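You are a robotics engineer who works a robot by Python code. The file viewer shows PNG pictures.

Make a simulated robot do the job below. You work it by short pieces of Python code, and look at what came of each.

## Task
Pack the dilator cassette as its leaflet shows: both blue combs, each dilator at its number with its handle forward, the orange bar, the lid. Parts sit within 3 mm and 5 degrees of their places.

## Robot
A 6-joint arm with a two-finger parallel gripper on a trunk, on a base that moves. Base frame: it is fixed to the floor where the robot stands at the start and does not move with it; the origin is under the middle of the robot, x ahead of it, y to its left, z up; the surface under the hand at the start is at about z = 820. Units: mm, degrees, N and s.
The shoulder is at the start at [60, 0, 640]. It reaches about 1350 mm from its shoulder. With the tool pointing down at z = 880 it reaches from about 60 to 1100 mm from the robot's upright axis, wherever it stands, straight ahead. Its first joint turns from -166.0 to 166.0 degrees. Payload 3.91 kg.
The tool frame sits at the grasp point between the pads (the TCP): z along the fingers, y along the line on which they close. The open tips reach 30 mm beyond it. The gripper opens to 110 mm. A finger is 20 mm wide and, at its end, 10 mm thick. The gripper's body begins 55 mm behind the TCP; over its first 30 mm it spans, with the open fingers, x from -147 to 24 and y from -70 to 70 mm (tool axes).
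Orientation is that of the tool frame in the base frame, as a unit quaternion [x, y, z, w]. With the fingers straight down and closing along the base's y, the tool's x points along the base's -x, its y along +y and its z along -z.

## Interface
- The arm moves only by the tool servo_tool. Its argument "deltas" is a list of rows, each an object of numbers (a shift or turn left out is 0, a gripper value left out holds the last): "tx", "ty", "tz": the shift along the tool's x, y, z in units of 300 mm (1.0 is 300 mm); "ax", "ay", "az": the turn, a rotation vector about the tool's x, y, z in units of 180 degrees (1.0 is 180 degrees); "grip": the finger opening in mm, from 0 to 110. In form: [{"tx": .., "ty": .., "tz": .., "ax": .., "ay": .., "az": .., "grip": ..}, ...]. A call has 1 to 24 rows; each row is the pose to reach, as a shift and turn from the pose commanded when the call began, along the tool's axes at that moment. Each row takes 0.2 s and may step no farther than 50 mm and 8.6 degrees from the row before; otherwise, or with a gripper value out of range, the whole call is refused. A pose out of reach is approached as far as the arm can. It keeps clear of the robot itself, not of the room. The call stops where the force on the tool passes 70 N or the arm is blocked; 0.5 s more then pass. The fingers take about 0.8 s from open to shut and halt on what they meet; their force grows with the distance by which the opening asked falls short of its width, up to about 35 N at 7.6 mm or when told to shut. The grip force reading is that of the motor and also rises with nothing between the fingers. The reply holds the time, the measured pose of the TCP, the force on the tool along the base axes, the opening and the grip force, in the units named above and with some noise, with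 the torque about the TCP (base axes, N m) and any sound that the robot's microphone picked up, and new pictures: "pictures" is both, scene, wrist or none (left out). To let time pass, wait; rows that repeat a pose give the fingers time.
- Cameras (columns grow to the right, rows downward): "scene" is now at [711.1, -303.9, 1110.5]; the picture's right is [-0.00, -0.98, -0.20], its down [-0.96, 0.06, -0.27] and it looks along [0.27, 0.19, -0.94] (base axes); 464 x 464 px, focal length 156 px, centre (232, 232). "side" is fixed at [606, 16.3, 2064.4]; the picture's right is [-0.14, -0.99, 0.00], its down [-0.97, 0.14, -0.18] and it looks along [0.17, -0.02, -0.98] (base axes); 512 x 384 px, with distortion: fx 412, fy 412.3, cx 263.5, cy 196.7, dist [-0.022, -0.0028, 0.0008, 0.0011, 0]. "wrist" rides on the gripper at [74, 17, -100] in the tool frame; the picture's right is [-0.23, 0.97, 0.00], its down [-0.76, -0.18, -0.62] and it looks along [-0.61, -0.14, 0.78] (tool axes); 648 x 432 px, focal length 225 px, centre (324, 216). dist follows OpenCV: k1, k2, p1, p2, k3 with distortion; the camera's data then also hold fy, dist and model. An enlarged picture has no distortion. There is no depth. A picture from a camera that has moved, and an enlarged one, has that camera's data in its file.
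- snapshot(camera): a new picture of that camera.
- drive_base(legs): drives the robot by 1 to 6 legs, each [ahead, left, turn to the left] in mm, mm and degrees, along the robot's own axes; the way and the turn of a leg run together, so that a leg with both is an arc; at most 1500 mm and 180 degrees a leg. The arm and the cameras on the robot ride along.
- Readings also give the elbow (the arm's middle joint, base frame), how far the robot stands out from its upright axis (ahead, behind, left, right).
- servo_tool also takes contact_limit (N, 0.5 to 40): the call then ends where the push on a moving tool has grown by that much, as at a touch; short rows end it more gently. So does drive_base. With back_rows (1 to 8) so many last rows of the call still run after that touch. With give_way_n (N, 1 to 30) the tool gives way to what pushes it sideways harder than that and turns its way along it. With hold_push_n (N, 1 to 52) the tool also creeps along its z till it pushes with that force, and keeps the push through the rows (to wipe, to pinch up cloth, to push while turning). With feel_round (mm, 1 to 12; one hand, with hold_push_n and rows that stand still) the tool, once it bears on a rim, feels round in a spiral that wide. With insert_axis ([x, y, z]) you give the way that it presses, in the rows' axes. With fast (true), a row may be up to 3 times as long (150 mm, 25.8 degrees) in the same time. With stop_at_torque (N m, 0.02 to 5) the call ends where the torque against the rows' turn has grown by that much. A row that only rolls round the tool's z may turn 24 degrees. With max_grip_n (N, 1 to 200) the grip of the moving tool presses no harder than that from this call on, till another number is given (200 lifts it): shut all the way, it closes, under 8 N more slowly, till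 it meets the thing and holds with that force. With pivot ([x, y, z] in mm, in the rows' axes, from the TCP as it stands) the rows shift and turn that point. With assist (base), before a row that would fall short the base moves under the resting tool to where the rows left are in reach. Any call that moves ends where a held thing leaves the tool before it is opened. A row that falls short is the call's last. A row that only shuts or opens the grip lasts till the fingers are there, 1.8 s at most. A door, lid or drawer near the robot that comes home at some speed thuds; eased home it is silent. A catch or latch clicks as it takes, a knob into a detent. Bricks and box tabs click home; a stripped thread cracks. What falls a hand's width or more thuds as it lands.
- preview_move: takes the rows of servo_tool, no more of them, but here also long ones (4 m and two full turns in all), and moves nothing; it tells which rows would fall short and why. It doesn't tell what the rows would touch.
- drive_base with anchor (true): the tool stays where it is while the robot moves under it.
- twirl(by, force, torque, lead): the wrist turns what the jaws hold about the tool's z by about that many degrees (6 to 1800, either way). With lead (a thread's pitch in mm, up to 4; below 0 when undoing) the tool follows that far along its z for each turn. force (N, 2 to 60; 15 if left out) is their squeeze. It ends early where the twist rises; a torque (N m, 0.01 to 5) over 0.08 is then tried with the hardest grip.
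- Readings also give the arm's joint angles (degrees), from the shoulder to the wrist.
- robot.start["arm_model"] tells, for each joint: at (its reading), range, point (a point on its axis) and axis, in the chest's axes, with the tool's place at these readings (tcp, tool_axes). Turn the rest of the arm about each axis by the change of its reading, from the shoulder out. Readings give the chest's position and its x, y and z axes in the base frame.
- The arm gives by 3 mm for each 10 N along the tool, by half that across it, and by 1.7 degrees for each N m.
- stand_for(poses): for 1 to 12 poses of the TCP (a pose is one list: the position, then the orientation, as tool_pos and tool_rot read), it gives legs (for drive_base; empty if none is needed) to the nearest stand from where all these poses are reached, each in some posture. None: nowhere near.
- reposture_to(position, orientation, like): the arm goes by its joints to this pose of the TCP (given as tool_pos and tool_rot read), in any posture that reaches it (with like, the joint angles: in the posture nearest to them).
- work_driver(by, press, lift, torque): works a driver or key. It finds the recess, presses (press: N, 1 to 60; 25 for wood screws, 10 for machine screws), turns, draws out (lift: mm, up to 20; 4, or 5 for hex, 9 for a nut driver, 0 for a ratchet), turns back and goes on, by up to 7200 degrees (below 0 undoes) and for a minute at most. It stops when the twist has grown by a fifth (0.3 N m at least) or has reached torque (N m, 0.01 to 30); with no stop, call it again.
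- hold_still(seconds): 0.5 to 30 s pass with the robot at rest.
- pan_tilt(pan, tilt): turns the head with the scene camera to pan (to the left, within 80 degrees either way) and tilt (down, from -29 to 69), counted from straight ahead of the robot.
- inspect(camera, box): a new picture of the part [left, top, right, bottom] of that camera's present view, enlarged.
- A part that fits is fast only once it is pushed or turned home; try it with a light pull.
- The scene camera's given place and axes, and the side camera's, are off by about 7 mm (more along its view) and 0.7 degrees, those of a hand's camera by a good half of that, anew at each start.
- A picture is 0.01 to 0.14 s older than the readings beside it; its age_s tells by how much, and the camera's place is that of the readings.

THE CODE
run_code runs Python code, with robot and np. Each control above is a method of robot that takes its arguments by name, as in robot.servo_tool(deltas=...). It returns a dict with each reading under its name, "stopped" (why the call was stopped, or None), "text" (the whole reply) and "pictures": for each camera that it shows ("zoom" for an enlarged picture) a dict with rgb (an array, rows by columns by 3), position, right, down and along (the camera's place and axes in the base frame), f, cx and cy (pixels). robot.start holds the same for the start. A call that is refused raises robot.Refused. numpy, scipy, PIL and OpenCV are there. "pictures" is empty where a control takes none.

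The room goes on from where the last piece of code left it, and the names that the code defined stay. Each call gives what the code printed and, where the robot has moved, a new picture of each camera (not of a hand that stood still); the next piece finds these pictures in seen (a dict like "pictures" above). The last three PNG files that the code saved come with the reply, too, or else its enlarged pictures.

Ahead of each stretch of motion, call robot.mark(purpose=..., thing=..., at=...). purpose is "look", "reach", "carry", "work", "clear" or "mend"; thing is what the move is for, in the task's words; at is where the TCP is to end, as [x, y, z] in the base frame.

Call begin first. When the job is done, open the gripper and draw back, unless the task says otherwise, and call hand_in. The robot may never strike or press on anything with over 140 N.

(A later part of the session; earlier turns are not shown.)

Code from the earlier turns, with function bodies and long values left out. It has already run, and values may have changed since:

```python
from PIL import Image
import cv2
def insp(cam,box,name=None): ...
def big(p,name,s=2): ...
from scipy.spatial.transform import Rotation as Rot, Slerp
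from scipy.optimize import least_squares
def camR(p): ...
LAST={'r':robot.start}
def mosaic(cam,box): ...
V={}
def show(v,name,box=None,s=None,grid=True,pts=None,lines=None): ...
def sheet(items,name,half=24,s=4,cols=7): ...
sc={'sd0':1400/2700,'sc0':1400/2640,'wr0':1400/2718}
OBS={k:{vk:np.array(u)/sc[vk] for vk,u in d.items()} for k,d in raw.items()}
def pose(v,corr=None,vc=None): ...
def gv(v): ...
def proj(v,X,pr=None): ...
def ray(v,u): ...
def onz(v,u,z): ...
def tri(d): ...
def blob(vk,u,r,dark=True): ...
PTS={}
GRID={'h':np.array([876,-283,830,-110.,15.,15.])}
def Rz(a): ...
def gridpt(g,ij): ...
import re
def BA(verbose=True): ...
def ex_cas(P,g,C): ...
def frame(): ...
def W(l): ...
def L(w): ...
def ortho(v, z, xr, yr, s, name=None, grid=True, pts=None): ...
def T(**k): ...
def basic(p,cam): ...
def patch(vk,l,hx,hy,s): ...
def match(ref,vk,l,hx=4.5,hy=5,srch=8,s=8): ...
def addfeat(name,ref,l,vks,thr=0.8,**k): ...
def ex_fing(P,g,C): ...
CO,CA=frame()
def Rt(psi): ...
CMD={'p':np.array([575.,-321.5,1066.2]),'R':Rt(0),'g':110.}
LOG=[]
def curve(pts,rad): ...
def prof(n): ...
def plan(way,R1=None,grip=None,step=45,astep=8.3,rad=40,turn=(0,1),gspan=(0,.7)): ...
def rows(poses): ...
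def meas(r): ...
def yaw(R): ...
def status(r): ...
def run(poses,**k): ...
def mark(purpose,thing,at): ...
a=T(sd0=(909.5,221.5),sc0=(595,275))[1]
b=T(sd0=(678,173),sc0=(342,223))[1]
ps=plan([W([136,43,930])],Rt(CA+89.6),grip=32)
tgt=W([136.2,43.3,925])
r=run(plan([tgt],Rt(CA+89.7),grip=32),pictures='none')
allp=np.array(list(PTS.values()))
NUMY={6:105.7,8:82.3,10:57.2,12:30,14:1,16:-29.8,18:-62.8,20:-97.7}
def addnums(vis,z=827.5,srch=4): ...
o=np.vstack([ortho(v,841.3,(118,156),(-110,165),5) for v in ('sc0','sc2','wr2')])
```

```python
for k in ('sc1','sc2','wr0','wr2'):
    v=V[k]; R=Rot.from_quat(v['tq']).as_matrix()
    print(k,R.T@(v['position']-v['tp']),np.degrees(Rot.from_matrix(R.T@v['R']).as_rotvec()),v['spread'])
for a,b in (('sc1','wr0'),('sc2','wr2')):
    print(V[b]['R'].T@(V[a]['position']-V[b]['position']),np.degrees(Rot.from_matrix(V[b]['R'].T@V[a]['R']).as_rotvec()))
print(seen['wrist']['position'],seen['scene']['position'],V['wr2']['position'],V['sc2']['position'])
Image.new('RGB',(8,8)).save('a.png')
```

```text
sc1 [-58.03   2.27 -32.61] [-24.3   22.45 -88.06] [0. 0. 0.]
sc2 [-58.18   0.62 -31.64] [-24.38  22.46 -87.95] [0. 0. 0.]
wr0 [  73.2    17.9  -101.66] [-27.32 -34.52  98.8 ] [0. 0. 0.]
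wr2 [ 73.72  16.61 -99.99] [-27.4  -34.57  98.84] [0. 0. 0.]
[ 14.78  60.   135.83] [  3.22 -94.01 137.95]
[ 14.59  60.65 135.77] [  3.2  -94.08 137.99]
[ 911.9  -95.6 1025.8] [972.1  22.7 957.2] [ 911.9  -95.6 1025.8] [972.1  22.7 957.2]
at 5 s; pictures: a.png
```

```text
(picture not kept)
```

```python
OBS['cBL']['sc2']+=[-4,1]; OBS['cFL']['wr2']+=[-5,2.5]; OBS['pinL']['wr2']+=[3.7,1.2]; OBS['ribA']['sc2']+=[0,-.5]
# hand-eye model
def stn(vk): return '0' if vk in ('sc0','sc1','wr0') else vk[2:]
def hek(vk): return 'scene0' if vk=='sc0' else V[vk]['cam']
ST0={'0':(np.array([574.95,-321.5,1066.2]),Rot.from_quat([0,1,.001,-.0005]).as_matrix()),'2':meas(LAST['r'])}
HE0={}
for vk in ('sc0','sc1','wr0'):
    p,R=pose(vk); tp,tR=ST0['0']; HE0[hek(vk)]=(tR.T@(p-tp),tR.T@R)
HE0['side']=pose('sd0')
HC={k:np.zeros(6) for k in HE0}; SC={k:np.zeros(6) for k in ST0}
def rv(a): return cv2.Rodrigues(np.radians(np.asarray(a,float)))[0]
def stpose(s,sc_=None):
    c=SC[s] if sc_ is None else sc_; return ST0[s][0]+c[:3],rv(c[3:])@ST0[s][1]
def hepose(h,hc=None):
    c=HC[h] if hc is None else hc; return HE0[h][0]+c[:3],rv(c[3:])@HE0[h][1]
def pose(vk,hc=None,sc_=None):
    p,R=hepose(hek(vk),hc)
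    if V[vk]['cam']=='side': return p,R
    tp,tR=stpose(stn(vk),sc_); return tp+tR@p,tR@R
HP={'scene0':np.array([3,3,3,.5,.5,.5]),'scene':np.array([3,3,3,.4,.4,.4]),'wrist':np.array([3,3,3,.3,.3,.3]),'side':np.array([5,5,8,.5,.5,.5])}
SSIG=np.array([1,1,1,.1,.1,.1])
def ex_fing(P,g,S_):
    tp,tR=stpose('0',S_['0']); a,b,c=[tR.T@(P[k]-tp) for k in ('fLb','fRa','fRb')]
    return np.r_[(a[1]+c[1])/.3,(a[1]-c[1]-110.6)/.6,(b[0]+c[0])/.4,(a[0]-c[0])/.3,(a[2]-29.6)/.5,(c[2]-29.6)/.5,(a[2]-c[2])/.3]
EXTRA=[ex_cas,ex_fing]
def BA(verbose=True,show_pts=None):
    hk=[k for k in OBS if re.match(r'h\d+_\d+$',k)]
    pk=[k for k in OBS if k not in hk and len(set(vk if V[vk]['cam']!='side' else 'sd' for vk in OBS[k]))>=2]
    vks=sorted({vk for k in hk+pk for vk in OBS[k]})
    st=sorted({stn(vk) for vk in vks if V[vk]['cam']!='side'}); cams=list(HE0)
    x0=np.r_[np.concatenate([HC[c] for c in cams]),GRID['h'],np.concatenate([SC[s] for s in st]),np.concatenate([PTS[k] if k in PTS else tri(OBS[k])[0] for k in pk])]
    o=30+6*len(st); dat={}
    for vk in vks:
        hh=[k for k in hk if vk in OBS[k]]; pp=[i for i,k in enumerate(pk) if vk in OBS[k]]
        dat[vk]=(np.array([[int(t) for t in k[1:].split('_')] for k in hh]).reshape(-1,2),np.array([OBS[k][vk] for k in hh]).reshape(-1,2),pp,np.array([OBS[pk[i]][vk] for i in pp]).reshape(-1,2))
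    def res(x,detail=False):
        C={c:x[6*i:6*i+6] for i,c in enumerate(cams)}; g=x[24:30]; X=x[o:].reshape(-1,3)
        vc={s:x[30+6*i:36+6*i] for i,s in enumerate(st)}
        r=[C[c]/HP[c] for c in cams]+[vc[s]/SSIG for s in st]; D={}
        for vk in vks:
            pr=pose(vk,C[hek(vk)],vc.get(stn(vk))); ij,uh,pp,up=dat[vk]
            e1=proj(vk,gridpt(g,ij),pr)-uh if len(ij) else np.zeros((0,2)); e2=proj(vk,X[pp],pr)-up if pp else np.zeros((0,2))
            n2=np.linalg.norm(e2,axis=1,keepdims=True)
            r+=[e1.ravel()/1.0,(e2/0.7/(1+(n2/2)**2)**0.25).ravel()]; D[vk]=(e1,e2,pp)
        Pd=dict(zip(pk,X))
        for fn in EXTRA: r.append(np.atleast_1d(fn(Pd,g,vc)))
        return (C,g,vc,Pd,D) if detail else np.concatenate(r)
    s=least_squares(res,x0,method='lm')
    C,g,vc,Pd,D=res(s.x,True); HC.update(C); GRID['h']=g; PTS.update(Pd); SC.update(vc)
    sd=np.sqrt(np.diag(np.linalg.pinv(s.jac.T@s.jac)))
    global CO,CA
    CO,CA=frame()
    if verbose:
        for i,c in enumerate(cams): print(c,hepose(c)[0],C[c],'+-',sd[6*i:6*i+6])
        print('grid',g,'frame',CO,CA)
        for s_ in st: print('st',s_,vc[s_])
        for vk,(e1,e2,pp) in D.items(): print(vk,len(e1),np.sqrt((e1**2).mean()).round(2) if len(e1) else '',len(e2),np.sqrt((e2**2).mean()).round(2) if pp else '',[(pk[i],e.round(1).tolist()) for i,e in zip(pp,e2) if np.linalg.norm(e)>2])
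        for i,k in enumerate(pk):
            if (show_pts is None and not k.startswith('_')) or (show_pts and re.match(show_pts,k)): print(k,L(Pd[k]))
BA()
o=np.vstack([ortho(v,841.3,(118,156),(-110,165),5) for v in ('sc0','sc2','wr2')]); Image.fromarray(o).save('c.png')
```

```text
scene0 [-137.67   15.63  -25.51] [-1.02  0.24  0.45  0.05  0.05 -0.1 ] +- [0.48 0.34 0.47 0.07 0.09 0.1 ]
scene [-44.84  -2.63 -19.03] [ 0.84  0.53  0.03  0.16 -0.34 -0.13] +- [0.29 0.22 0.38 0.08 0.11 0.11]
wrist [  75.79   16.31 -103.82] [ 0.1  -0.47  1.27  0.02 -0.12 -0.13] +- [0.37 0.27 0.51 0.07 0.1  0.1 ]
side [ 603.83   16.26 2067.13] [-0.13  0.01  1.67  0.04  0.03  0.26] +- [2.25 1.85 2.8  0.08 0.1  0.11]
grid [ 864.66 -288.57  831.43 -109.36   15.     15.44] frame [811.28 -27.47   0.  ] -19.294218961389305
st 0 [-0.03  0.05 -0.2   0.06 -0.03  0.17]
st 2 [ 0.04 -0.05  0.18 -0.03 -0.08 -0.18]
sc0 157 0.09 26 0.36 []
sc1 0  12 0.78 [('cFR', [2.6, -1.8])]
sc2 0  6 1.3 [('num10', [-2.1, -0.4]), ('num12', [-3.7, -0.6])]
sd0 165 0.1 23 0.47 []
wr0 40 0.11 17 0.97 [('cFL', [2.2, -0.2]), ('fLb', [3.4, 1.7])]
wr2 0  9 0.82 []
cFL [-96.13 129.   861.64]
cFR [ -96.11 -129.13  861.65]
cBL [ 96.13 129.14 861.65]
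cBR [  96.11 -129.01  861.64]
pinL [  7.9  117.99 861.11]
pinR [   7.53 -119.08  861.12]
lFL [ 114.66 -208.33  829.66]
lFR [ 113.83 -473.64  830.81]
lBL [ 313.94 -208.32  830.48]
lBR [ 314.22 -473.98  830.03]
barR [ 53.33 419.68 829.19]
lab12 [ -75.32 -212.64  841.7 ]
lab16 [ -76.15 -249.29  843.7 ]
lab8 [ -75.1  -286.51  839.73]
lab20 [ -68.36 -325.19  845.55]
lab14 [ -75.97 -360.29  842.57]
lab6 [ -74.93 -395.31  838.71]
lab18 [ -76.57 -435.03  844.63]
lab10 [ -75.31 -469.45  840.85]
fLb [-153.28 -306.47 1036.56]
fRa [ -98.55 -404.46 1036.38]
fRb [-116.56 -410.82 1036.28]
num6 [ 66.01 105.51 825.99]
num8 [ 66.02  81.72 826.05]
num10 [ 66.03  56.39 826.31]
num12 [ 65.92  29.08 826.49]
num14 [ 65.71   0.18 826.66]
num16 [ 65.66 -30.59 826.73]
num18 [ 65.84 -63.31 826.37]
ribA [ 53.91 115.95 845.9 ]
at 5 s; pictures: c.png
```

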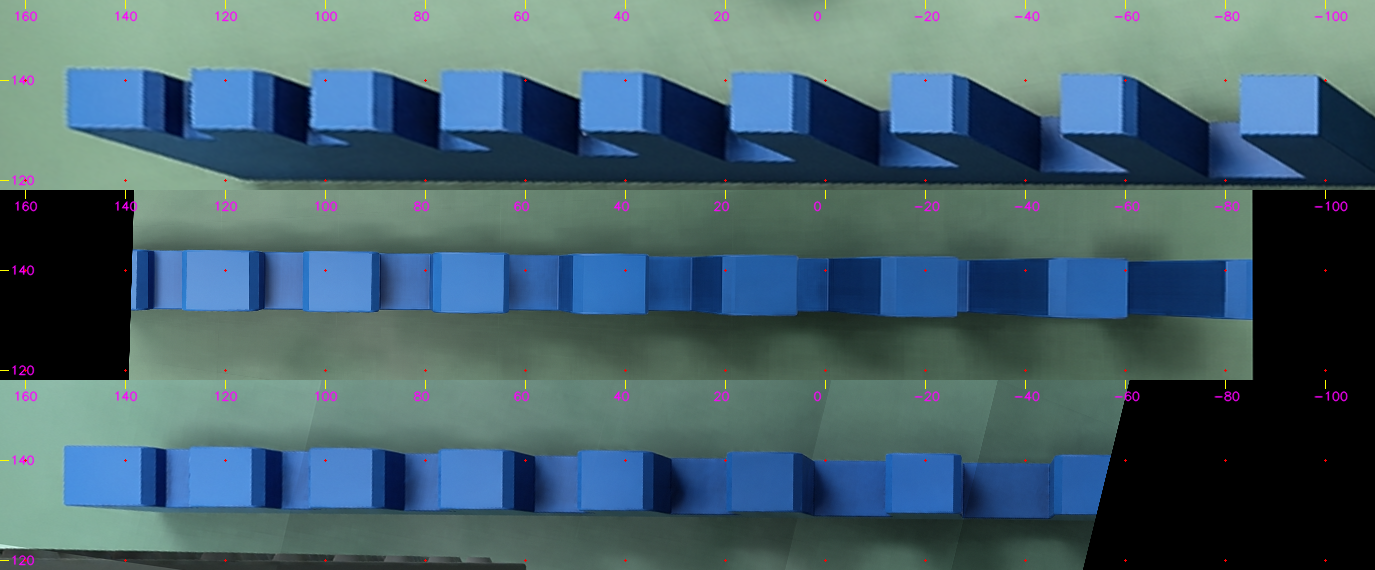

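```python
tp,tR=stpose('0'); FT={k:tR.T@(PTS[k]-tp) for k in ('fLb','fRa','fRb')}; print(FT)
tp,tR=stpose('2'); it=[]
FT['fLa']=FT['fRa']*[1,-1,1]
for k,f in FT.items():
    g=f.copy(); g[1]-=np.sign(g[1])*(109.9-32.5)/2
    for vk in ('sc2','wr2'): it.append((vk,k,proj(vk,tp+tR@g)))
sheet(it,'a.png',half=40,cols=4)
# does the gripper body stay put in the wrist picture?
a=V['wr0']['rgb']; b=V['wr2']['rgb']
t=a[990:1100,1620:1760].astype(np.float32).mean(2); m=cv2.matchTemplate(b.astype(np.float32).mean(2),t,cv2.TM_CCOEFF_NORMED); _,mx,_,loc=cv2.minMaxLoc(m); print(mx,loc,1620+195*6,990+80*6)
```

```text
{'fLb': array([ 9.39, 55.31, 29.6 ]), 'fRa': array([ -9.55, -55.32,  29.45]), 'fRb': array([  9.55, -55.31,  29.55])}
0.5059391856193542 (2790, 1470) 2790 1470
at 5 s; pictures: a.png
```

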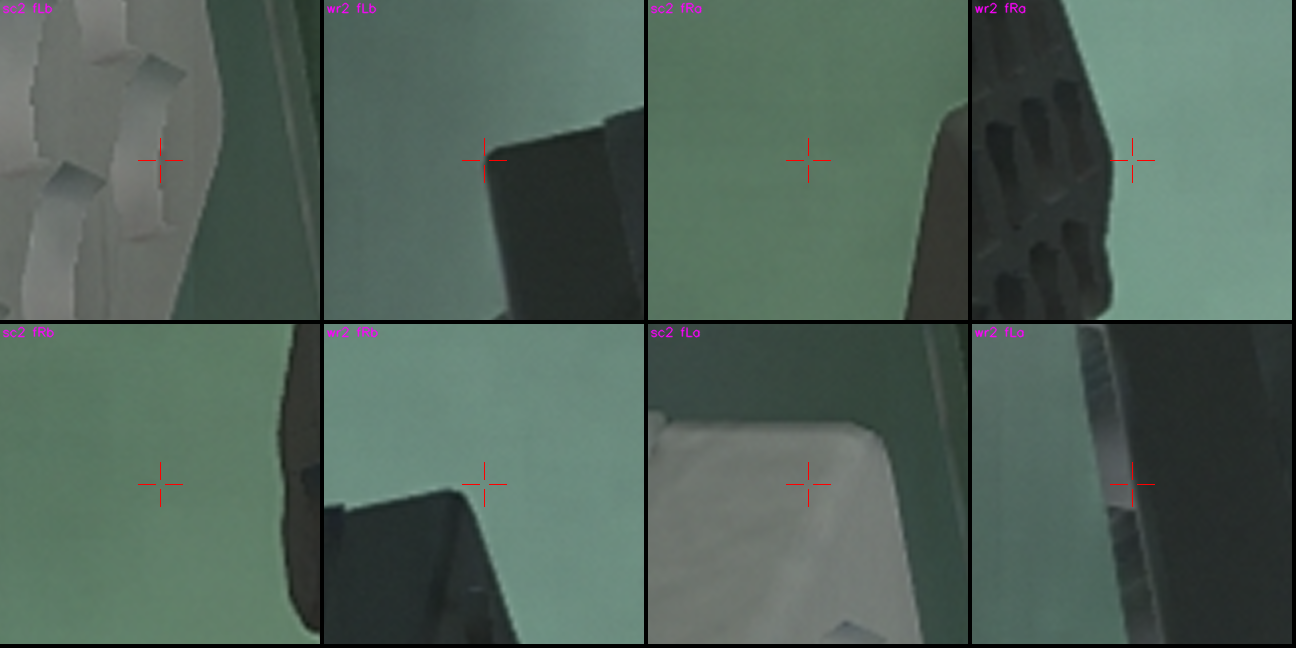

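```python
def stn(vk): return ('s' if V[vk]['cam']=='scene' else '')+vk[2:]
for s_,b_ in (('s0','0'),('s1','0'),('s2','2')): ST0[s_]=ST0[b_]; SC[s_]=np.zeros(6)
FO={'fLb':(15,-13,0,-2),'fRa':(33,-11,-5,0),'fRb':(29.5,-13,-5.5,1)}
for k,d in FO.items():
    u={vk:uu for vk,kk,uu in it if kk==k}; OBS[k+'2']={'sc2':u['sc2']+d[:2],'wr2':u['wr2']+d[2:]}
def ex_fing(P,g,S_):
    tp,tR=stpose('0',S_['0']); a,b,c=[tR.T@(P[k]-tp) for k in ('fLb','fRa','fRb')]
    tp,tR=stpose('2',S_['2']); a2,b2,c2=[tR.T@(P[k+'2']-tp) for k in ('fLb','fRa','fRb')]
    return np.r_[(a[1]+c[1])/.3,(a[1]-c[1]-110.4)/.8,(b[0]+c[0])/.4,(a[0]-c[0])/.3,(a[2]-29.6)/.5,(c[2]-29.6)/.5,(a[2]-c[2])/.3,(b[1]-c[1])/.3,(b[2]-c[2])/.3,
      (a2[1]+c2[1])/.2,(a[1]-c[1]-a2[1]+c2[1]-77.4)/.5,(a2-a)[[0,2]]/.25,(b2-b)[[0,2]]/.25,(c2-c)[[0,2]]/.25]
def ex_sc(P,g,S_):
    return np.concatenate([(S_[s][3:]-S_['0' if s=='s1' else s[1:]][3:])/.12 for s in S_ if s[0]=='s' and (s=='s1' or s[1:] in S_)])
def ex_num(P,g,S_):
    z=np.array([P['num%d'%n][2] for n in NUMY if 'num%d'%n in P]); return (z-z.mean())/.05
EXTRA=[ex_cas,ex_fing,ex_sc,ex_num]; SSIG=np.array([1.3,1.3,1.3,.12,.12,.12])
BA()
o=np.vstack([ortho(v,841.3,(118,156),(-110,165),5) for v in ('sc0','sc2','wr2')]); Image.fromarray(o).save('c.png')
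```

```text
scene0 [-136.12   16.13  -26.25] [ 0.53  0.73 -0.29 -0.   -0.01 -0.02] +- [1.39 1.41 1.44 0.09 0.1  0.12]
scene [-44.86  -2.13 -18.95] [ 0.82  1.03  0.11 -0.02  0.07 -0.01] +- [1.11 1.14 1.21 0.08 0.11 0.12]
wrist [  76.07   16.87 -105.18] [ 0.38  0.08 -0.09 -0.    0.01 -0.  ] +- [0.35 0.22 0.5  0.06 0.09 0.1 ]
side [ 602.89   16.98 2065.35] [-1.07  0.73 -0.12 -0.   -0.01  0.04] +- [2.2  1.8  2.78 0.08 0.1  0.1 ]
grid [ 862.99 -289.    832.96 -109.59   14.97   15.42] frame [810.47 -28.64   0.  ] -19.542561344800454
st 0 [-0.06  0.76  0.31 -0.01 -0.01  0.04]
st 2 [ 0.35 -0.21 -0.34 -0.    0.03 -0.04]
st s0 [-0.1   0.14  0.05 -0.   -0.01  0.02]
st s1 [ 0.53 -0.24  0.32  0.   -0.02  0.03]
st s2 [-0.64 -0.49 -0.34 -0.02  0.01 -0.03]
sc0 157 0.08 26 0.19 []
sc1 0  12 0.09 []
sc2 0  9 0.06 []
sd0 165 0.1 23 0.33 []
wr0 40 0.06 17 0.2 []
wr2 0  12 0.07 []
cFL [-95.7  128.51 863.3 ]
cFR [ -95.71 -128.51  863.29]
cBL [ 95.7  128.51 863.31]
cBR [  95.71 -128.5   863.29]
pinL [  7.96 118.03 862.56]
pinR [   7.66 -118.4   862.57]
lFL [ 114.61 -207.37  831.17]
lFR [ 113.95 -472.21  832.27]
lBL [ 313.48 -207.31  832.13]
lBR [ 313.96 -472.46  831.6 ]
barR [ 53.12 418.96 830.8 ]
lab12 [ -74.87 -211.88  843.07]
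lab16 [ -75.71 -248.33  845.22]
lab8 [ -74.66 -285.45  841.32]
lab20 [ -67.91 -324.01  847.23]
lab14 [ -75.5  -359.    844.23]
lab6 [ -74.47 -393.94  840.31]
lab18 [ -76.1  -433.6   846.16]
lab10 [ -74.86 -468.03  842.27]
fLb [-152.04 -304.7  1037.  ]
fRa [ -96.62 -403.25 1036.88]
fRb [-114.74 -409.72 1036.82]
num6 [ 65.79 105.32 827.94]
num8 [ 65.8   81.97 827.94]
num10 [ 65.81  56.94 827.94]
num12 [ 65.85  29.77 827.94]
num14 [ 65.85   0.92 827.94]
num16 [ 65.89 -29.79 827.94]
num18 [ 65.84 -62.74 827.94]
ribA [ 54.08 115.58 847.64]
fLb2 [118.76  34.65 895.55]
fRa2 [153.05  53.33 896.01]
fRb2 [152.99  34.33 895.75]
at 5 s; pictures: c.png
```

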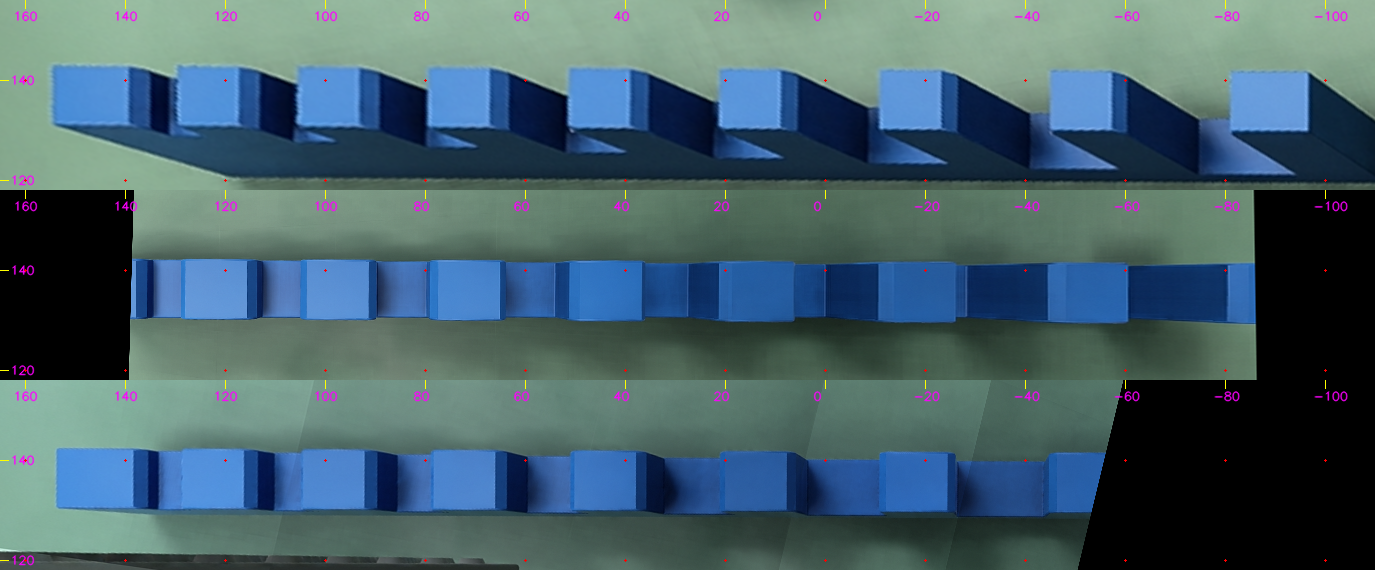

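```python
OFF={'p':np.zeros(3),'R':np.eye(3)}
def setoff(s=None):
    tp,tR=stpose(s) if s else meas(LAST['r']); OFF['p']=tp-CMD['p']; OFF['R']=tR@CMD['R'].T
    print('true L',L(tp),'phi %.2f'%(yaw(tR)-CA),'off',OFF['p'],np.degrees(Rot.from_matrix(OFF['R']).as_rotvec()))
def C(l): return W(l)-OFF['p']
def CR(phi): return OFF['R'].T@Rt(CA+phi)
def hold(ps,g,n=1): return ps+[(ps[-1][0],ps[-1][1],g)]*n
def station(name,wbox=[0,0,648,280],sbox=[0,0,464,320]):
    ST0[name]=ST0['s'+name]=meas(LAST['r']); SC[name]=np.zeros(6); SC['s'+name]=np.zeros(6)
    if wbox: V['wr'+name]=mosaic('wrist',wbox); sc['wr'+name]=min(1400/V['wr'+name]['rgb'].shape[1],1100/V['wr'+name]['rgb'].shape[0])
    if sbox: V['sc'+name]=mosaic('scene',sbox); sc['sc'+name]=min(1400/V['sc'+name]['rgb'].shape[1],1100/V['sc'+name]['rgb'].shape[0])
V['sd2']=mosaic('side',[310,170,440,270])
setoff('2')
ps=plan([C([135.9,43.6,853.5])],CR(89.8),step=25)
r=run(hold(ps,0))
```

```text
true L [135.85  44.12 925.36] phi 89.55 off [-0.88  1.87  0.36] [-0.19 -0.11 -0.1 ]
t 6.9 L [137.25  41.23 854.7 ] phi 89.91 err [-0.4  -0.82  1.56] [0.18 0.16 0.01] F [0.4, -0.1, 0.2] T [0.06, -0.01, 0.01] open 11.4 35.1 stop None
    ["joints allow a turn about the tool's z of: [240.0, -100.0]"]
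at 7 s; pictures: scene, wrist, side, 219_zoom.png, 220_zoom.png, 221_zoom.png
```

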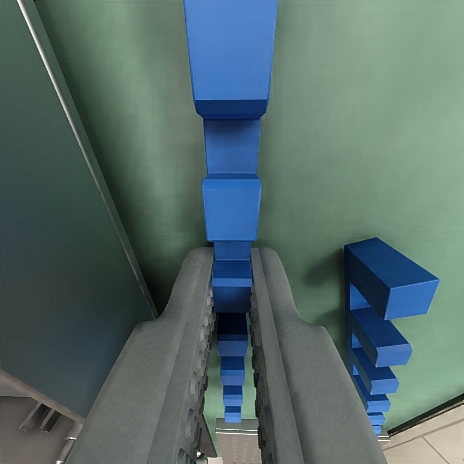

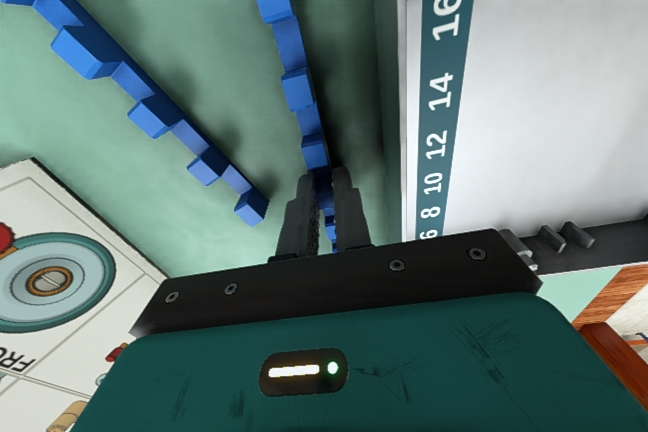

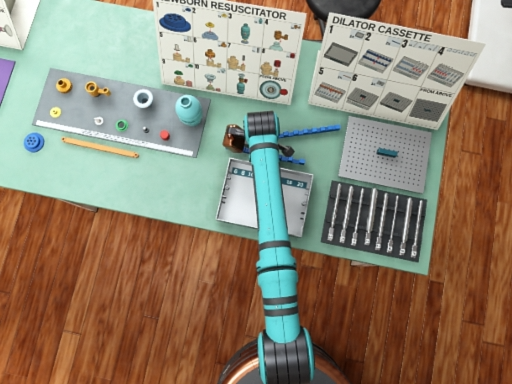

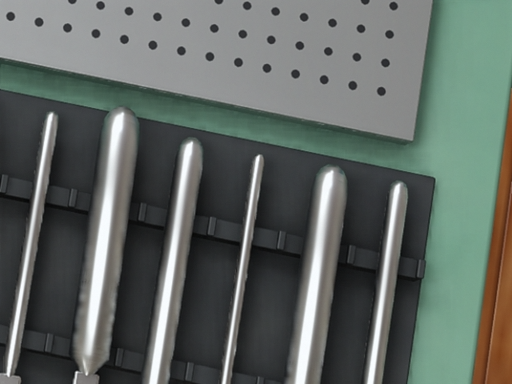

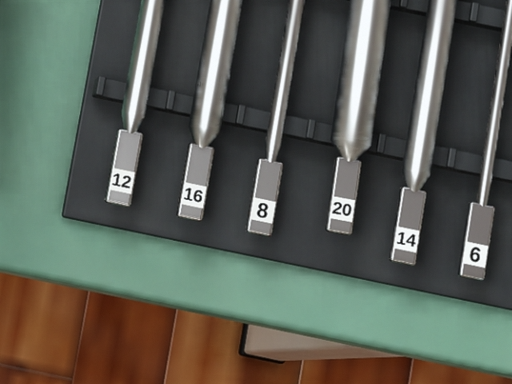

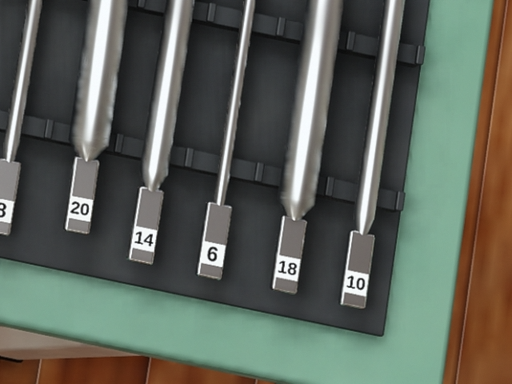

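```python
def locate(vk,obs,verbose=True,sig=None):
    s=stn(vk); X=np.array([o[0] for o in obs]); U=np.array([o[1] for o in obs]); sg=SSIG if sig is None else sig
    f=lambda c: np.r_[(proj(vk,X,pose(vk,None,c))-U).ravel()/.7,c/sg]
    q=least_squares(f,SC[s],loss='soft_l1'); SC[s]=q.x
    if verbose: print(vk,'corr',q.x,'n',len(obs),'res',np.abs(proj(vk,X)-U).max().round(2))
def numobs(vk,ns,thr=.9,srch=4):
    o=[]
    for n in ns:
        k='num%d'%n
        if k not in PTS: continue
        ref='wr2' if n<=14 else 'sc0' if n<20 else 'sd0'
        u,m,d=match(ref,vk,L(PTS[k]),hx=7.2,hy=9 if n>8 else 7,srch=srch)
        if m>thr: o.append((PTS[k],u,k))
    return o
station('3',wbox=[200,0,620,280],sbox=None)
locate('wr3',numobs('wr3',(8,10,12,14,16)))
setoff('3')
v=V['wr3']; R=Rot.from_quat(v['tq']).as_matrix(); print(R.T@(v['position']-v['tp']))
o=np.vstack([ortho(v,841.8,(120,152),(-40,100),10) for v in ('wr2','wr3')]); Image.fromarray(o).save('a.png')
o=np.hstack([ortho(v,847.6,(-50,70),(105,135),8) for v in ('sd0','sc0','wr0','wr2','sc2')]+[ortho('sd0',847.6,(-50,70),(-135,-105),8)]); Image.fromarray(o).save('b.png')
```

```text
wr3 corr [-0.88  0.48  0.03  0.06 -0.01  0.13] n 4 res 0.46
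true L [136.26  41.38 854.73] phi 90.04 off [-1.28 -0.35  1.6 ] [0.24 0.14 0.14]
[ 74.38  18.76 -99.42]
at 7 s; pictures: a.png, b.png
```

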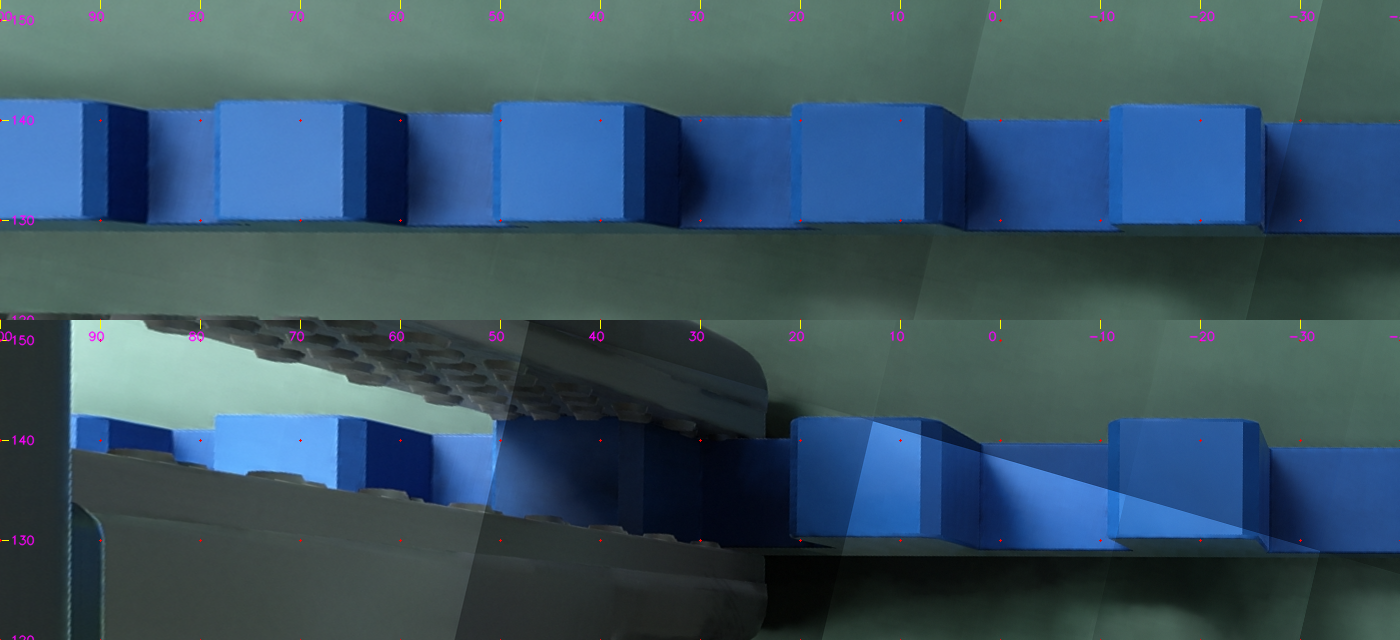

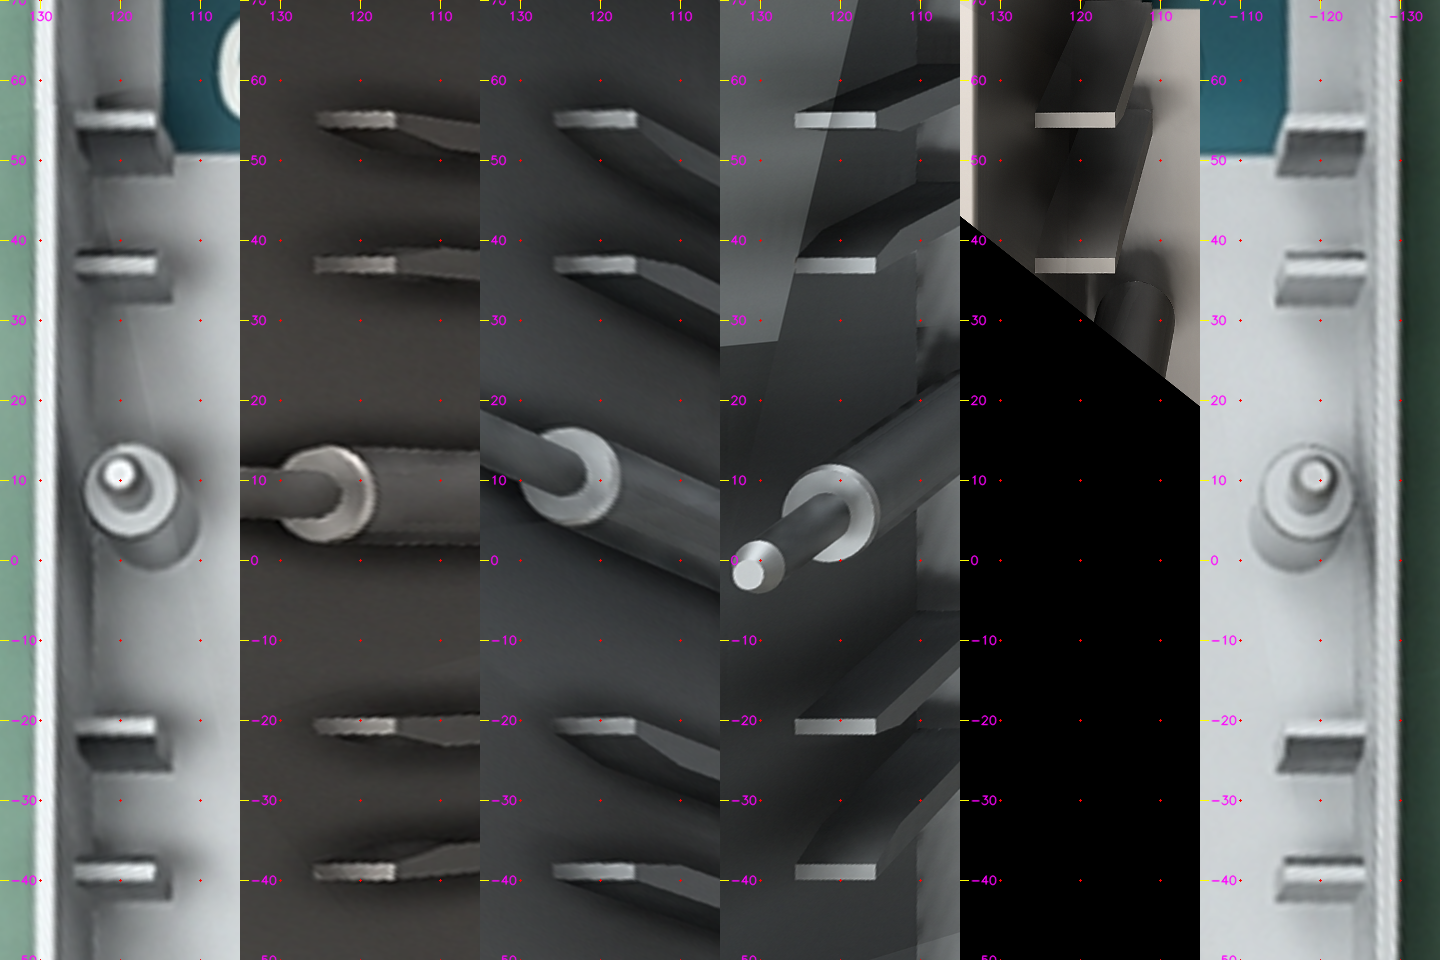

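```python
def edges(vk,z,xr,yr,axis,s=10,ch=None,top=6):
    o=ortho(vk,z,xr,yr,s,grid=False).astype(float); o=o.mean(2) if ch is None else ch(o)
    pr=o.mean(0) if axis=='y' else o.mean(1); hi=yr[1] if axis=='y' else xr[1]
    from scipy.ndimage import gaussian_filter1d; from scipy.signal import find_peaks
    g=gaussian_filter1d(pr,1.5,order=1); a=np.abs(g); pk,_=find_peaks(a,height=a.max()*.15)
    pk=sorted(pk[np.argsort(-a[pk])][:top])
    return [(round(float(hi-(i+.5+.5*(a[i-1]-a[i+1])/(a[i-1]-2*a[i]+a[i+1]))/s),2),round(float(g[i]),1)) for i in pk]
red=lambda o:o[...,0]
for vk in ('sd0','sc0','wr2'):
    print(vk,'comb L',edges(vk,841.8,(132,140),(148,158),'y',ch=red),'R',edges(vk,841.8,(132,140),(-102,-92),'y',ch=red) if vk!='wr2' else '')
for vk in ('sd0','sc0','wr0','wr2','sc2'):
    print(vk,'wall L',edges(vk,863.3,(72,88),(121,133),'y'),'R',edges(vk,863.3,(72,88),(-133,-121),'y') if vk in('sd0','sc0') else '')
for vk in ('sd0','sc0','wr2'):
    print(vk,'wall B',edges(vk,863.3,(88,101),(20,60),'x'),'F',edges(vk,863.3,(-101,-88),(80,110),'x'))
for vk in ('sd0','sc0','wr2','wr3'):
    print(vk,[edges(vk,841.8,(126,146),(y-4,y+4),'x',top=2,ch=lambda o:o[...,2]-o[...,0]) for y in ((145,13,-18,-90) if vk[2]=='0' else (13,-18))])
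Image.new('RGB',(8,8)).save('a.png')
```

```text
sd0 comb L [(152.81, -4.3)] R [(-96.56, 1.0), (-97.27, -2.0), (-98.11, 3.4), (-100.68, 0.6)]
sc0 comb L [(153.55, -7.1)] R [(-96.31, 3.0), (-97.07, -17.3)]
wr2 comb L [(153.22, -11.7)] R 
sd0 wall L [(128.36, 11.5), (125.98, -17.9), (121.32, 3.4)] R [(-124.92, -2.5), (-125.94, 10.3), (-126.86, -2.2), (-128.42, -13.8)]
sc0 wall L [(128.48, 5.7), (126.67, 10.0), (125.83, -23.7)] R [(-126.17, 20.4), (-128.5, -28.3)]
wr0 wall L [(128.52, 10.8), (125.82, -22.1)] R 
wr2 wall L [(128.29, 4.6), (125.85, -21.5)] R 
sc2 wall L [(129.51, 29.9), (128.31, 19.0), (126.06, -28.3)] R 
sd0 wall B [(95.6, 14.1), (93.05, -9.6)] F [(-93.0, 10.9), (-95.5, -19.4), (-99.37, 3.0)]
sc0 wall B [(95.69, 21.6), (93.69, 3.9), (93.03, -22.8)] F [(-92.86, 29.2), (-95.4, -12.3), (-95.85, 6.5)]
wr2 wall B [(95.56, 28.2), (93.16, -19.6), (92.75, 22.3)] F [(-92.6, 30.5), (-93.51, -8.8), (-95.59, -27.8)]
sd0 [[(142.35, 8.0), (130.39, -4.7)], [(141.71, 8.7), (129.68, -6.7)], [(141.56, 8.3), (129.58, -6.7)], [(141.25, 8.7), (129.32, -6.8)]]
sc0 [[(142.49, 9.8), (130.66, -5.2)], [(141.9, 10.3), (129.9, -6.7)], [(141.75, 10.0), (129.72, -7.2)], [(141.44, 10.3), (129.37, -7.0)]]
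wr2 [[(141.71, 17.7), (129.71, -16.2)], [(141.57, 22.1), (129.58, -20.2)]]
wr3 [[(142.3, 17.8), (130.35, -19.2)], [(142.18, 21.3), (130.2, -22.5)]]
at 7 s; pictures: a.png
```

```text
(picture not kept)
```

```python
HELD={}
def sethold(s,l,phi):
    tp,tR=stpose(s); HELD['p']=tR.T@(W(l)-tp); HELD['R']=tR.T@Rt(CA+phi); print('held',HELD['p'],np.degrees(Rot.from_matrix(HELD['R']).as_rotvec()))
def objcmd(l,phi):
    tR=Rt(CA+phi)@HELD['R'].T; tp=W(l)-tR@HELD['p']; return tp-OFF['p'],OFF['R'].T@tR
def objnow(s):
    tp,tR=stpose(s); R=tR@HELD['R']; ph=yaw(R)-CA
    print('obj',L(tp+tR@HELD['p']),'phi %.2f'%ph,'tilt',Rz(CA).T@np.degrees(Rot.from_matrix(R@Rt(CA+ph).T).as_rotvec())); return L(tp+tR@HELD['p']),ph
sethold('3',[136.38,28.05,819.8],89.78)
p1,R1=objcmd([45.9,0,869],89.93)
mark('carry','first blue comb',objcmd([45.9,0,828],89.93)[0])
ps=plan([CMD['p']+[0,0,72],p1+[0,0,22],p1],R1,step=30,rad=25)
r=run(ps)
station('4',wbox=[130,0,620,280],sbox=[100,0,464,320])
locate('wr4',numobs('wr4',(6,8,10,12,14,16))); locate('sc4',numobs('sc4',(6,8,10,12)))
setoff('4'); l,ph=objnow('4')
o=np.vstack([ortho(v,l[2]+22,(30,62),(-40,130),8) for v in ('wr4','sc4')]); Image.fromarray(o).save('a.png')
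print([edges('wr4',l[2]+22,(36,56),(y-4,y+4),'x',top=2,ch=lambda o:o[...,2]-o[...,0]) for y in (-15,-46)])
```

```text
held [13.53 -0.34 34.86] [0.38 0.32 0.26]
t 8.9 L [ 45.15  13.41 904.5 ] phi 89.91 err [-1.82 -0.07  2.16] [ 0.28  0.22 -0.14] F [-0.4, 0.2, 0.1] T [0.04, 0.01, -0.03] open 11.3 34.7 stop None
    ["joints allow a turn about the tool's z of: [240.0, -100.0]"]
Traceback (most recent call last):
  File "code27", line 16, in <module>
    locate('wr4',numobs('wr4',(6,8,10,12,14,16))); locate('sc4',numobs('sc4',(6,8,10,12)))
    ~~~~~~^^^^^^^^^^^^^^^^^^^^^^^^^^^^^^^^^^^^^^^
  File "code25", line 5, in locate
    q=least_squares(f,SC[s],loss='soft_l1'); SC[s]=q.x
  File "code25", line 4, in <lambda>
    f=lambda c: np.r_[(proj(vk,X,pose(vk,None,c))-U).ravel()/.7,c/sg]
                       ~~~~^^^^^^^^^^^^^^^^^^^^^^
  File "code10", line 22, in proj
    c=(np.asarray(X,float)-p)@R
       ~~~~~~~~~~~~~~~~~~~^~
ValueError: operands could not be broadcast together with shapes (0,) (3,)
at 9 s; pictures: scene, wrist, side, 292_zoom.png, 293_zoom.png, 294_zoom.png
```

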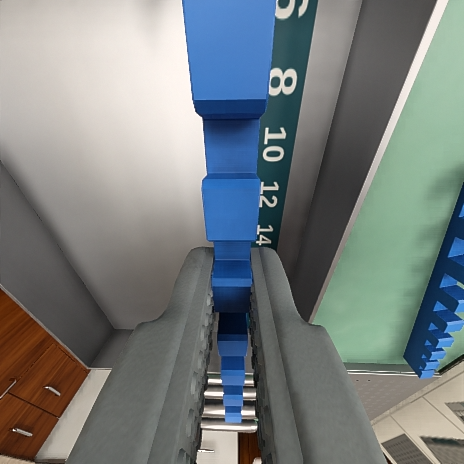

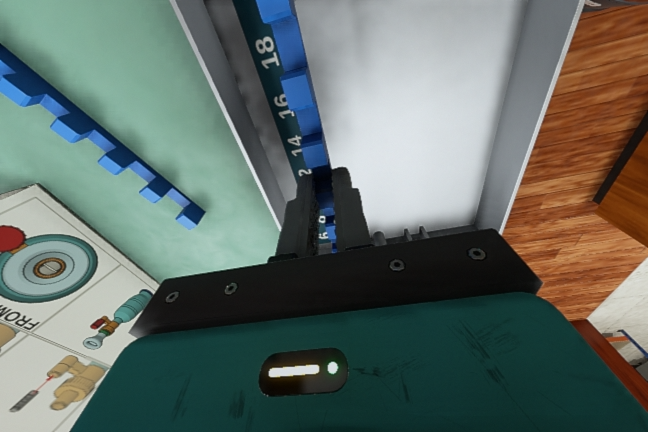

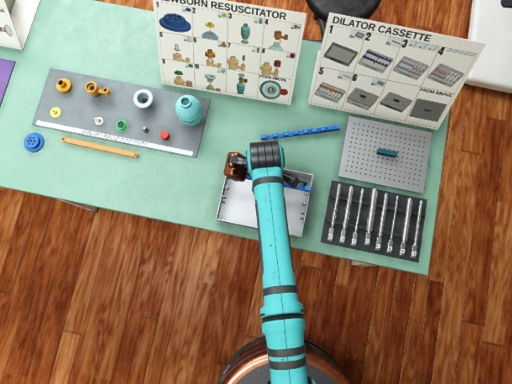

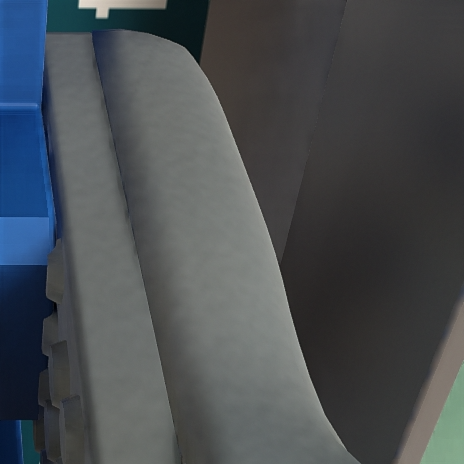

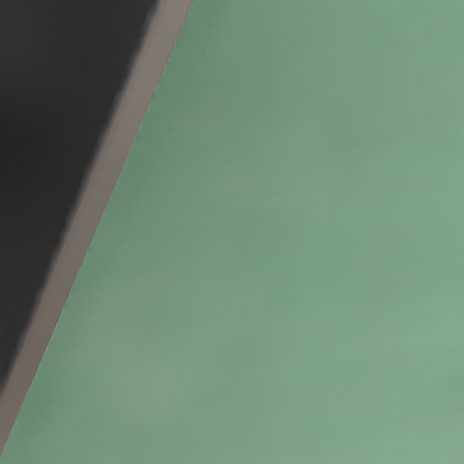

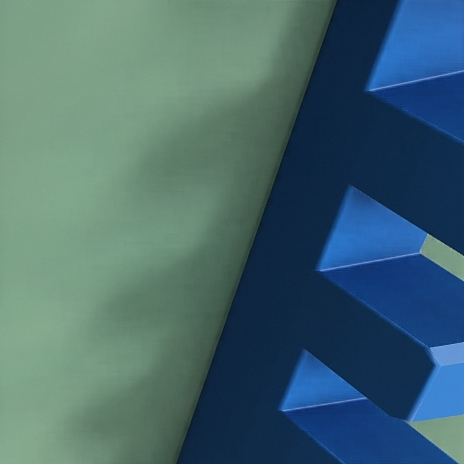

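```python
ZF=827.94; ZR=863.3
def numobs(vk,ns=tuple(NUMY),thr=.93,srch=4,parts=((65.8,7.2),(69.5,4),(62.5,4))):
    o=[]
    for n in ns:
        ref='wr2' if n<=14 else 'sc0' if n<20 else 'sd0'
        for x,hx in parts:
            l=np.array([x,NUMY[n],ZF]); u,m,d=match(ref,vk,l,hx=hx,hy=9 if n>8 else 7,srch=srch)
            if m>thr: o.append((W(l),u,n)); break
    return o
def inview(vk,l,m=20):
    u=proj(vk,W(l)); h,w=V[vk]['rgb'].shape[:2]; p,R=pose(vk); return m<u[0]<w-m and m<u[1]<h-m and (W(l)-p)@R[:,2]>0
def rimobs(vk,sides='BFLR'):
    o=[]
    for sd_,ax,val,rng in (('B','x',94.3,range(-100,101,20)),('F','x',-94.25,range(-100,101,20)),('L','y',127.15,range(-80,81,20)),('R','y',-127.2,range(-80,81,20))):
        if sd_ not in sides: continue
        for t in rng:
            l=[val,t,ZR] if ax=='x' else [t,val,ZR]
            if not inview(vk,l,40): continue
            e=edges(vk,ZR,(val-5,val+5),(t-4,t+4),'x',top=2) if ax=='x' else edges(vk,ZR,(t-4,t+4),(val-5,val+5),'y',top=2)
            if len(e)==2 and e[0][1]>2 and e[1][1]<-2 and 2.1<e[0][0]-e[1][0]<3.1:
                c=(e[0][0]+e[1][0])/2; l=[c,t,ZR] if ax=='x' else [t,c,ZR]
                o.append((proj(vk,W(l)),0 if ax=='x' else 1,val,sd_))
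    return o
def locate(vk,obs,lines=(),sig=None):
    s=stn(vk); X=np.array([o[0] for o in obs]).reshape(-1,3); U=np.array([o[1] for o in obs]).reshape(-1,2); sg=SSIG if sig is None else sig
    def f(c):
        SC[s]=c; return np.r_[(proj(vk,X)-U).ravel()/.8,[(L(onz(vk,u,ZR))[a]-val)/.15 for u,a,val,_ in lines],c/sg]
    q=least_squares(f,SC[s].copy(),loss='soft_l1'); e=f(q.x)
    print(vk,'corr',q.x,[o[2] for o in obs],''.join(o[3] for o in lines),'res',np.abs(e[:-6]).max().round(2) if len(e)>6 else None)
def loc(vk): locate(vk,numobs(vk),rimobs(vk))
loc('wr4'); loc('sc4')
setoff('4'); l,ph=objnow('4')
V['sd4']=mosaic('side',[210,150,320,214])
o=np.vstack([ortho(v,l[2]+22,(30,62),(-135,135),5) for v in ('wr4','sc4','sd4')]); Image.fromarray(o).save('a.png')
br=lambda o:o[...,2]-o[...,0]
print([edges('wr4',l[2]+22,(36,56),(y-4,y+4),'x',top=3,ch=br) for y in (-15,-46)])
print([edges('sd4',l[2]+22,(36,56),(y-4,y+4),'x',top=3,ch=br) for y in (-80,-117)],edges('sd4',l[2]+22,(42,50),(-130,-120),'y',top=3,ch=br))
print(edges('wr4',l[2]+22,(42,50),(-58,-5),'y',top=8),edges('wr3',841.8,(132,140),(-30,23),'y',top=8))
```

```text
wr4 corr [-0.38  0.27  0.03  0.04 -0.02  0.15] [14, 16, 18] BBBBBBBFFFFFFFF res 0.32
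sc4 corr [-1.42  0.06  0.1  -0.02  0.01  0.15] [8, 10, 12, 14] BBB res 0.54
true L [ 44.7   13.54 904.53] phi 90.06 off [-2.2   0.21  2.2 ] [0.32 0.21 0.  ]
obj [ 44.77   0.25 869.58] phi 89.80 tilt [0.06 0.09 0.  ]
[[(50.77, 16.3), (38.82, -8.4), (36.97, -3.7)], [(50.73, 23.7), (38.75, -18.9), (36.88, -7.7)]]
[[(41.01, 0.6), (40.42, 0.7), (38.52, 2.3)], [(50.7, 9.2), (38.82, -5.3)]] [(-125.1, -10.0)]
[(-7.56, 4.1), (-19.88, -11.1), (-21.97, -5.7), (-24.85, 3.1), (-36.55, 3.5), (-39.78, 3.3), (-52.09, -12.1), (-54.72, -2.7)] [(21.03, 4.1), (20.26, 4.7), (7.94, -12.1), (5.85, -6.6), (1.72, 2.9), (-11.94, 3.8), (-24.27, -10.5), (-26.92, -3.9)]
at 9 s; pictures: a.png
```

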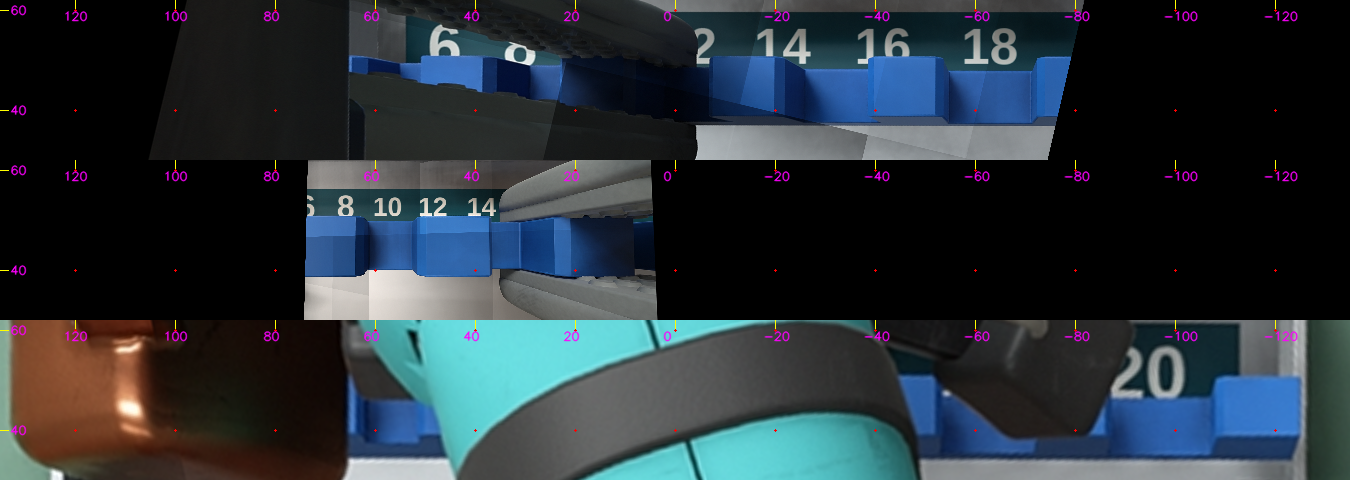

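```python
def D(d): return Rz(CA)@np.asarray(d,float)
p0=CMD['p'].copy()
ps=plan([p0+D([1.1,-0.1,-8]),p0+D([1.1,-0.1,-44])],step=8,rad=5)
r=run(ps,contact_limit=5)
print(r['text'])
```

```text
t 11.3 L [ 46.54  13.38 861.1 ] phi 89.91 err [-1.52 -0.1   2.76] [ 0.18  0.16 -0.14] F [0.1, 1.0, 2.0] T [-0.06, 0.02, 0.06] open 11.3 34.7 stop None
    ["joints allow a turn about the tool's z of: [240.0, -100.0]"]
time: 11.3
tool_pos: [858.8, -31.6, 861.1]
tool_rot: [-0.576, 0.817, 0.004, 0.0]
wrist_force: [0.1, 1.0, 2.0]
torque: [-0.06, 0.02, 0.06]
opening: 11.3
grasp_force: 34.7
joint angles: [2.3, 21.1, 0.0, 84.8, 0.5, 74.1, -72.9]
elbow: [318.4, -10.7, 1177.2]
joints allow a turn about the tool's z of: [240.0, -100.0]
robot x, y, heading: [-4.2, 2.0, 0.1]
stands out: [927.0, 305.0, 305.0, 305.0]
chest position: [62.8, 0.1, 638.8]
chest axes: [[1.0, 0.0, -0.0047], [0.0, 1.0, 0.0002], [0.0047, -0.0002, 1.0]]
head pan, tilt: [1.2, 29.8]
at 11 s; pictures: scene, wrist, side
```

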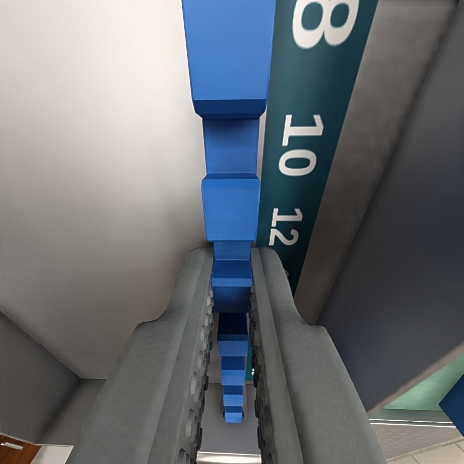

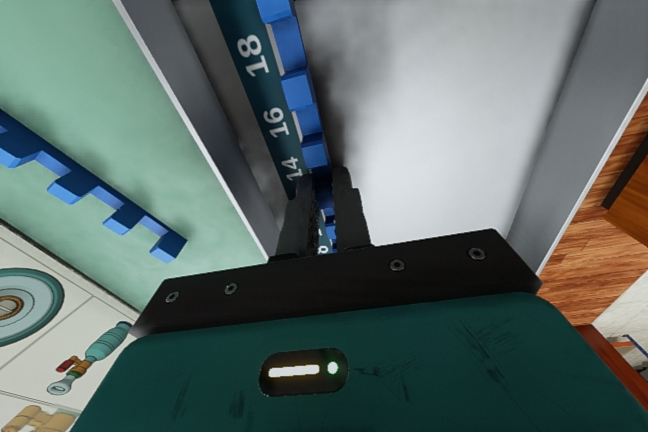

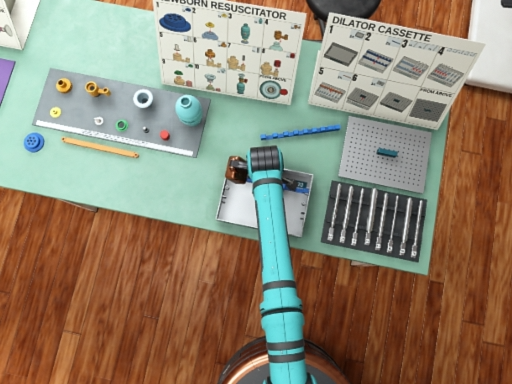

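```python
mark('work','first blue comb',meas(r)[0]+[0,0,-1])
r=run(plan([CMD['p']+[0,0,-2]],step=8),pictures='none')
station('5',wbox=[130,0,648,210],sbox=None); loc('wr5'); setoff('5'); l,ph=objnow('5')
V['sd5']=mosaic('side',[240,115,350,214])
o=ortho('sd5',848,(20,70),(-135,-60),10,'a.png')
o=np.vstack([ortho(v,841.8,(175,280),(-195,60),4.5) for v in ('sd5','wr2')]); Image.fromarray(o).save('b.png')
```

```text
t 11.8 L [ 46.6   13.51 861.  ] phi 90.00 err [-1.42 -0.    4.66] [ 0.25  0.06 -0.05] F [-1.8, 1.4, 6.6] T [0.56, -0.23, 0.05] open 11.5 35.3 stop None
    ["joints allow a turn about the tool's z of: [240.0, -100.0]"]
wr5 corr [-0.58  0.86  0.56  0.02 -0.02 -0.03] [14, 16, 18] BBBFFF res 0.5
true L [ 45.77  14.13 861.56] phi 89.98 off [-2.    0.86  5.23] [ 0.27  0.04 -0.08]
obj [ 45.92   0.84 826.61] phi 89.71 tilt [ 0.07 -0.08 -0.  ]
at 12 s; pictures: scene, wrist, side, a.png, b.png
```

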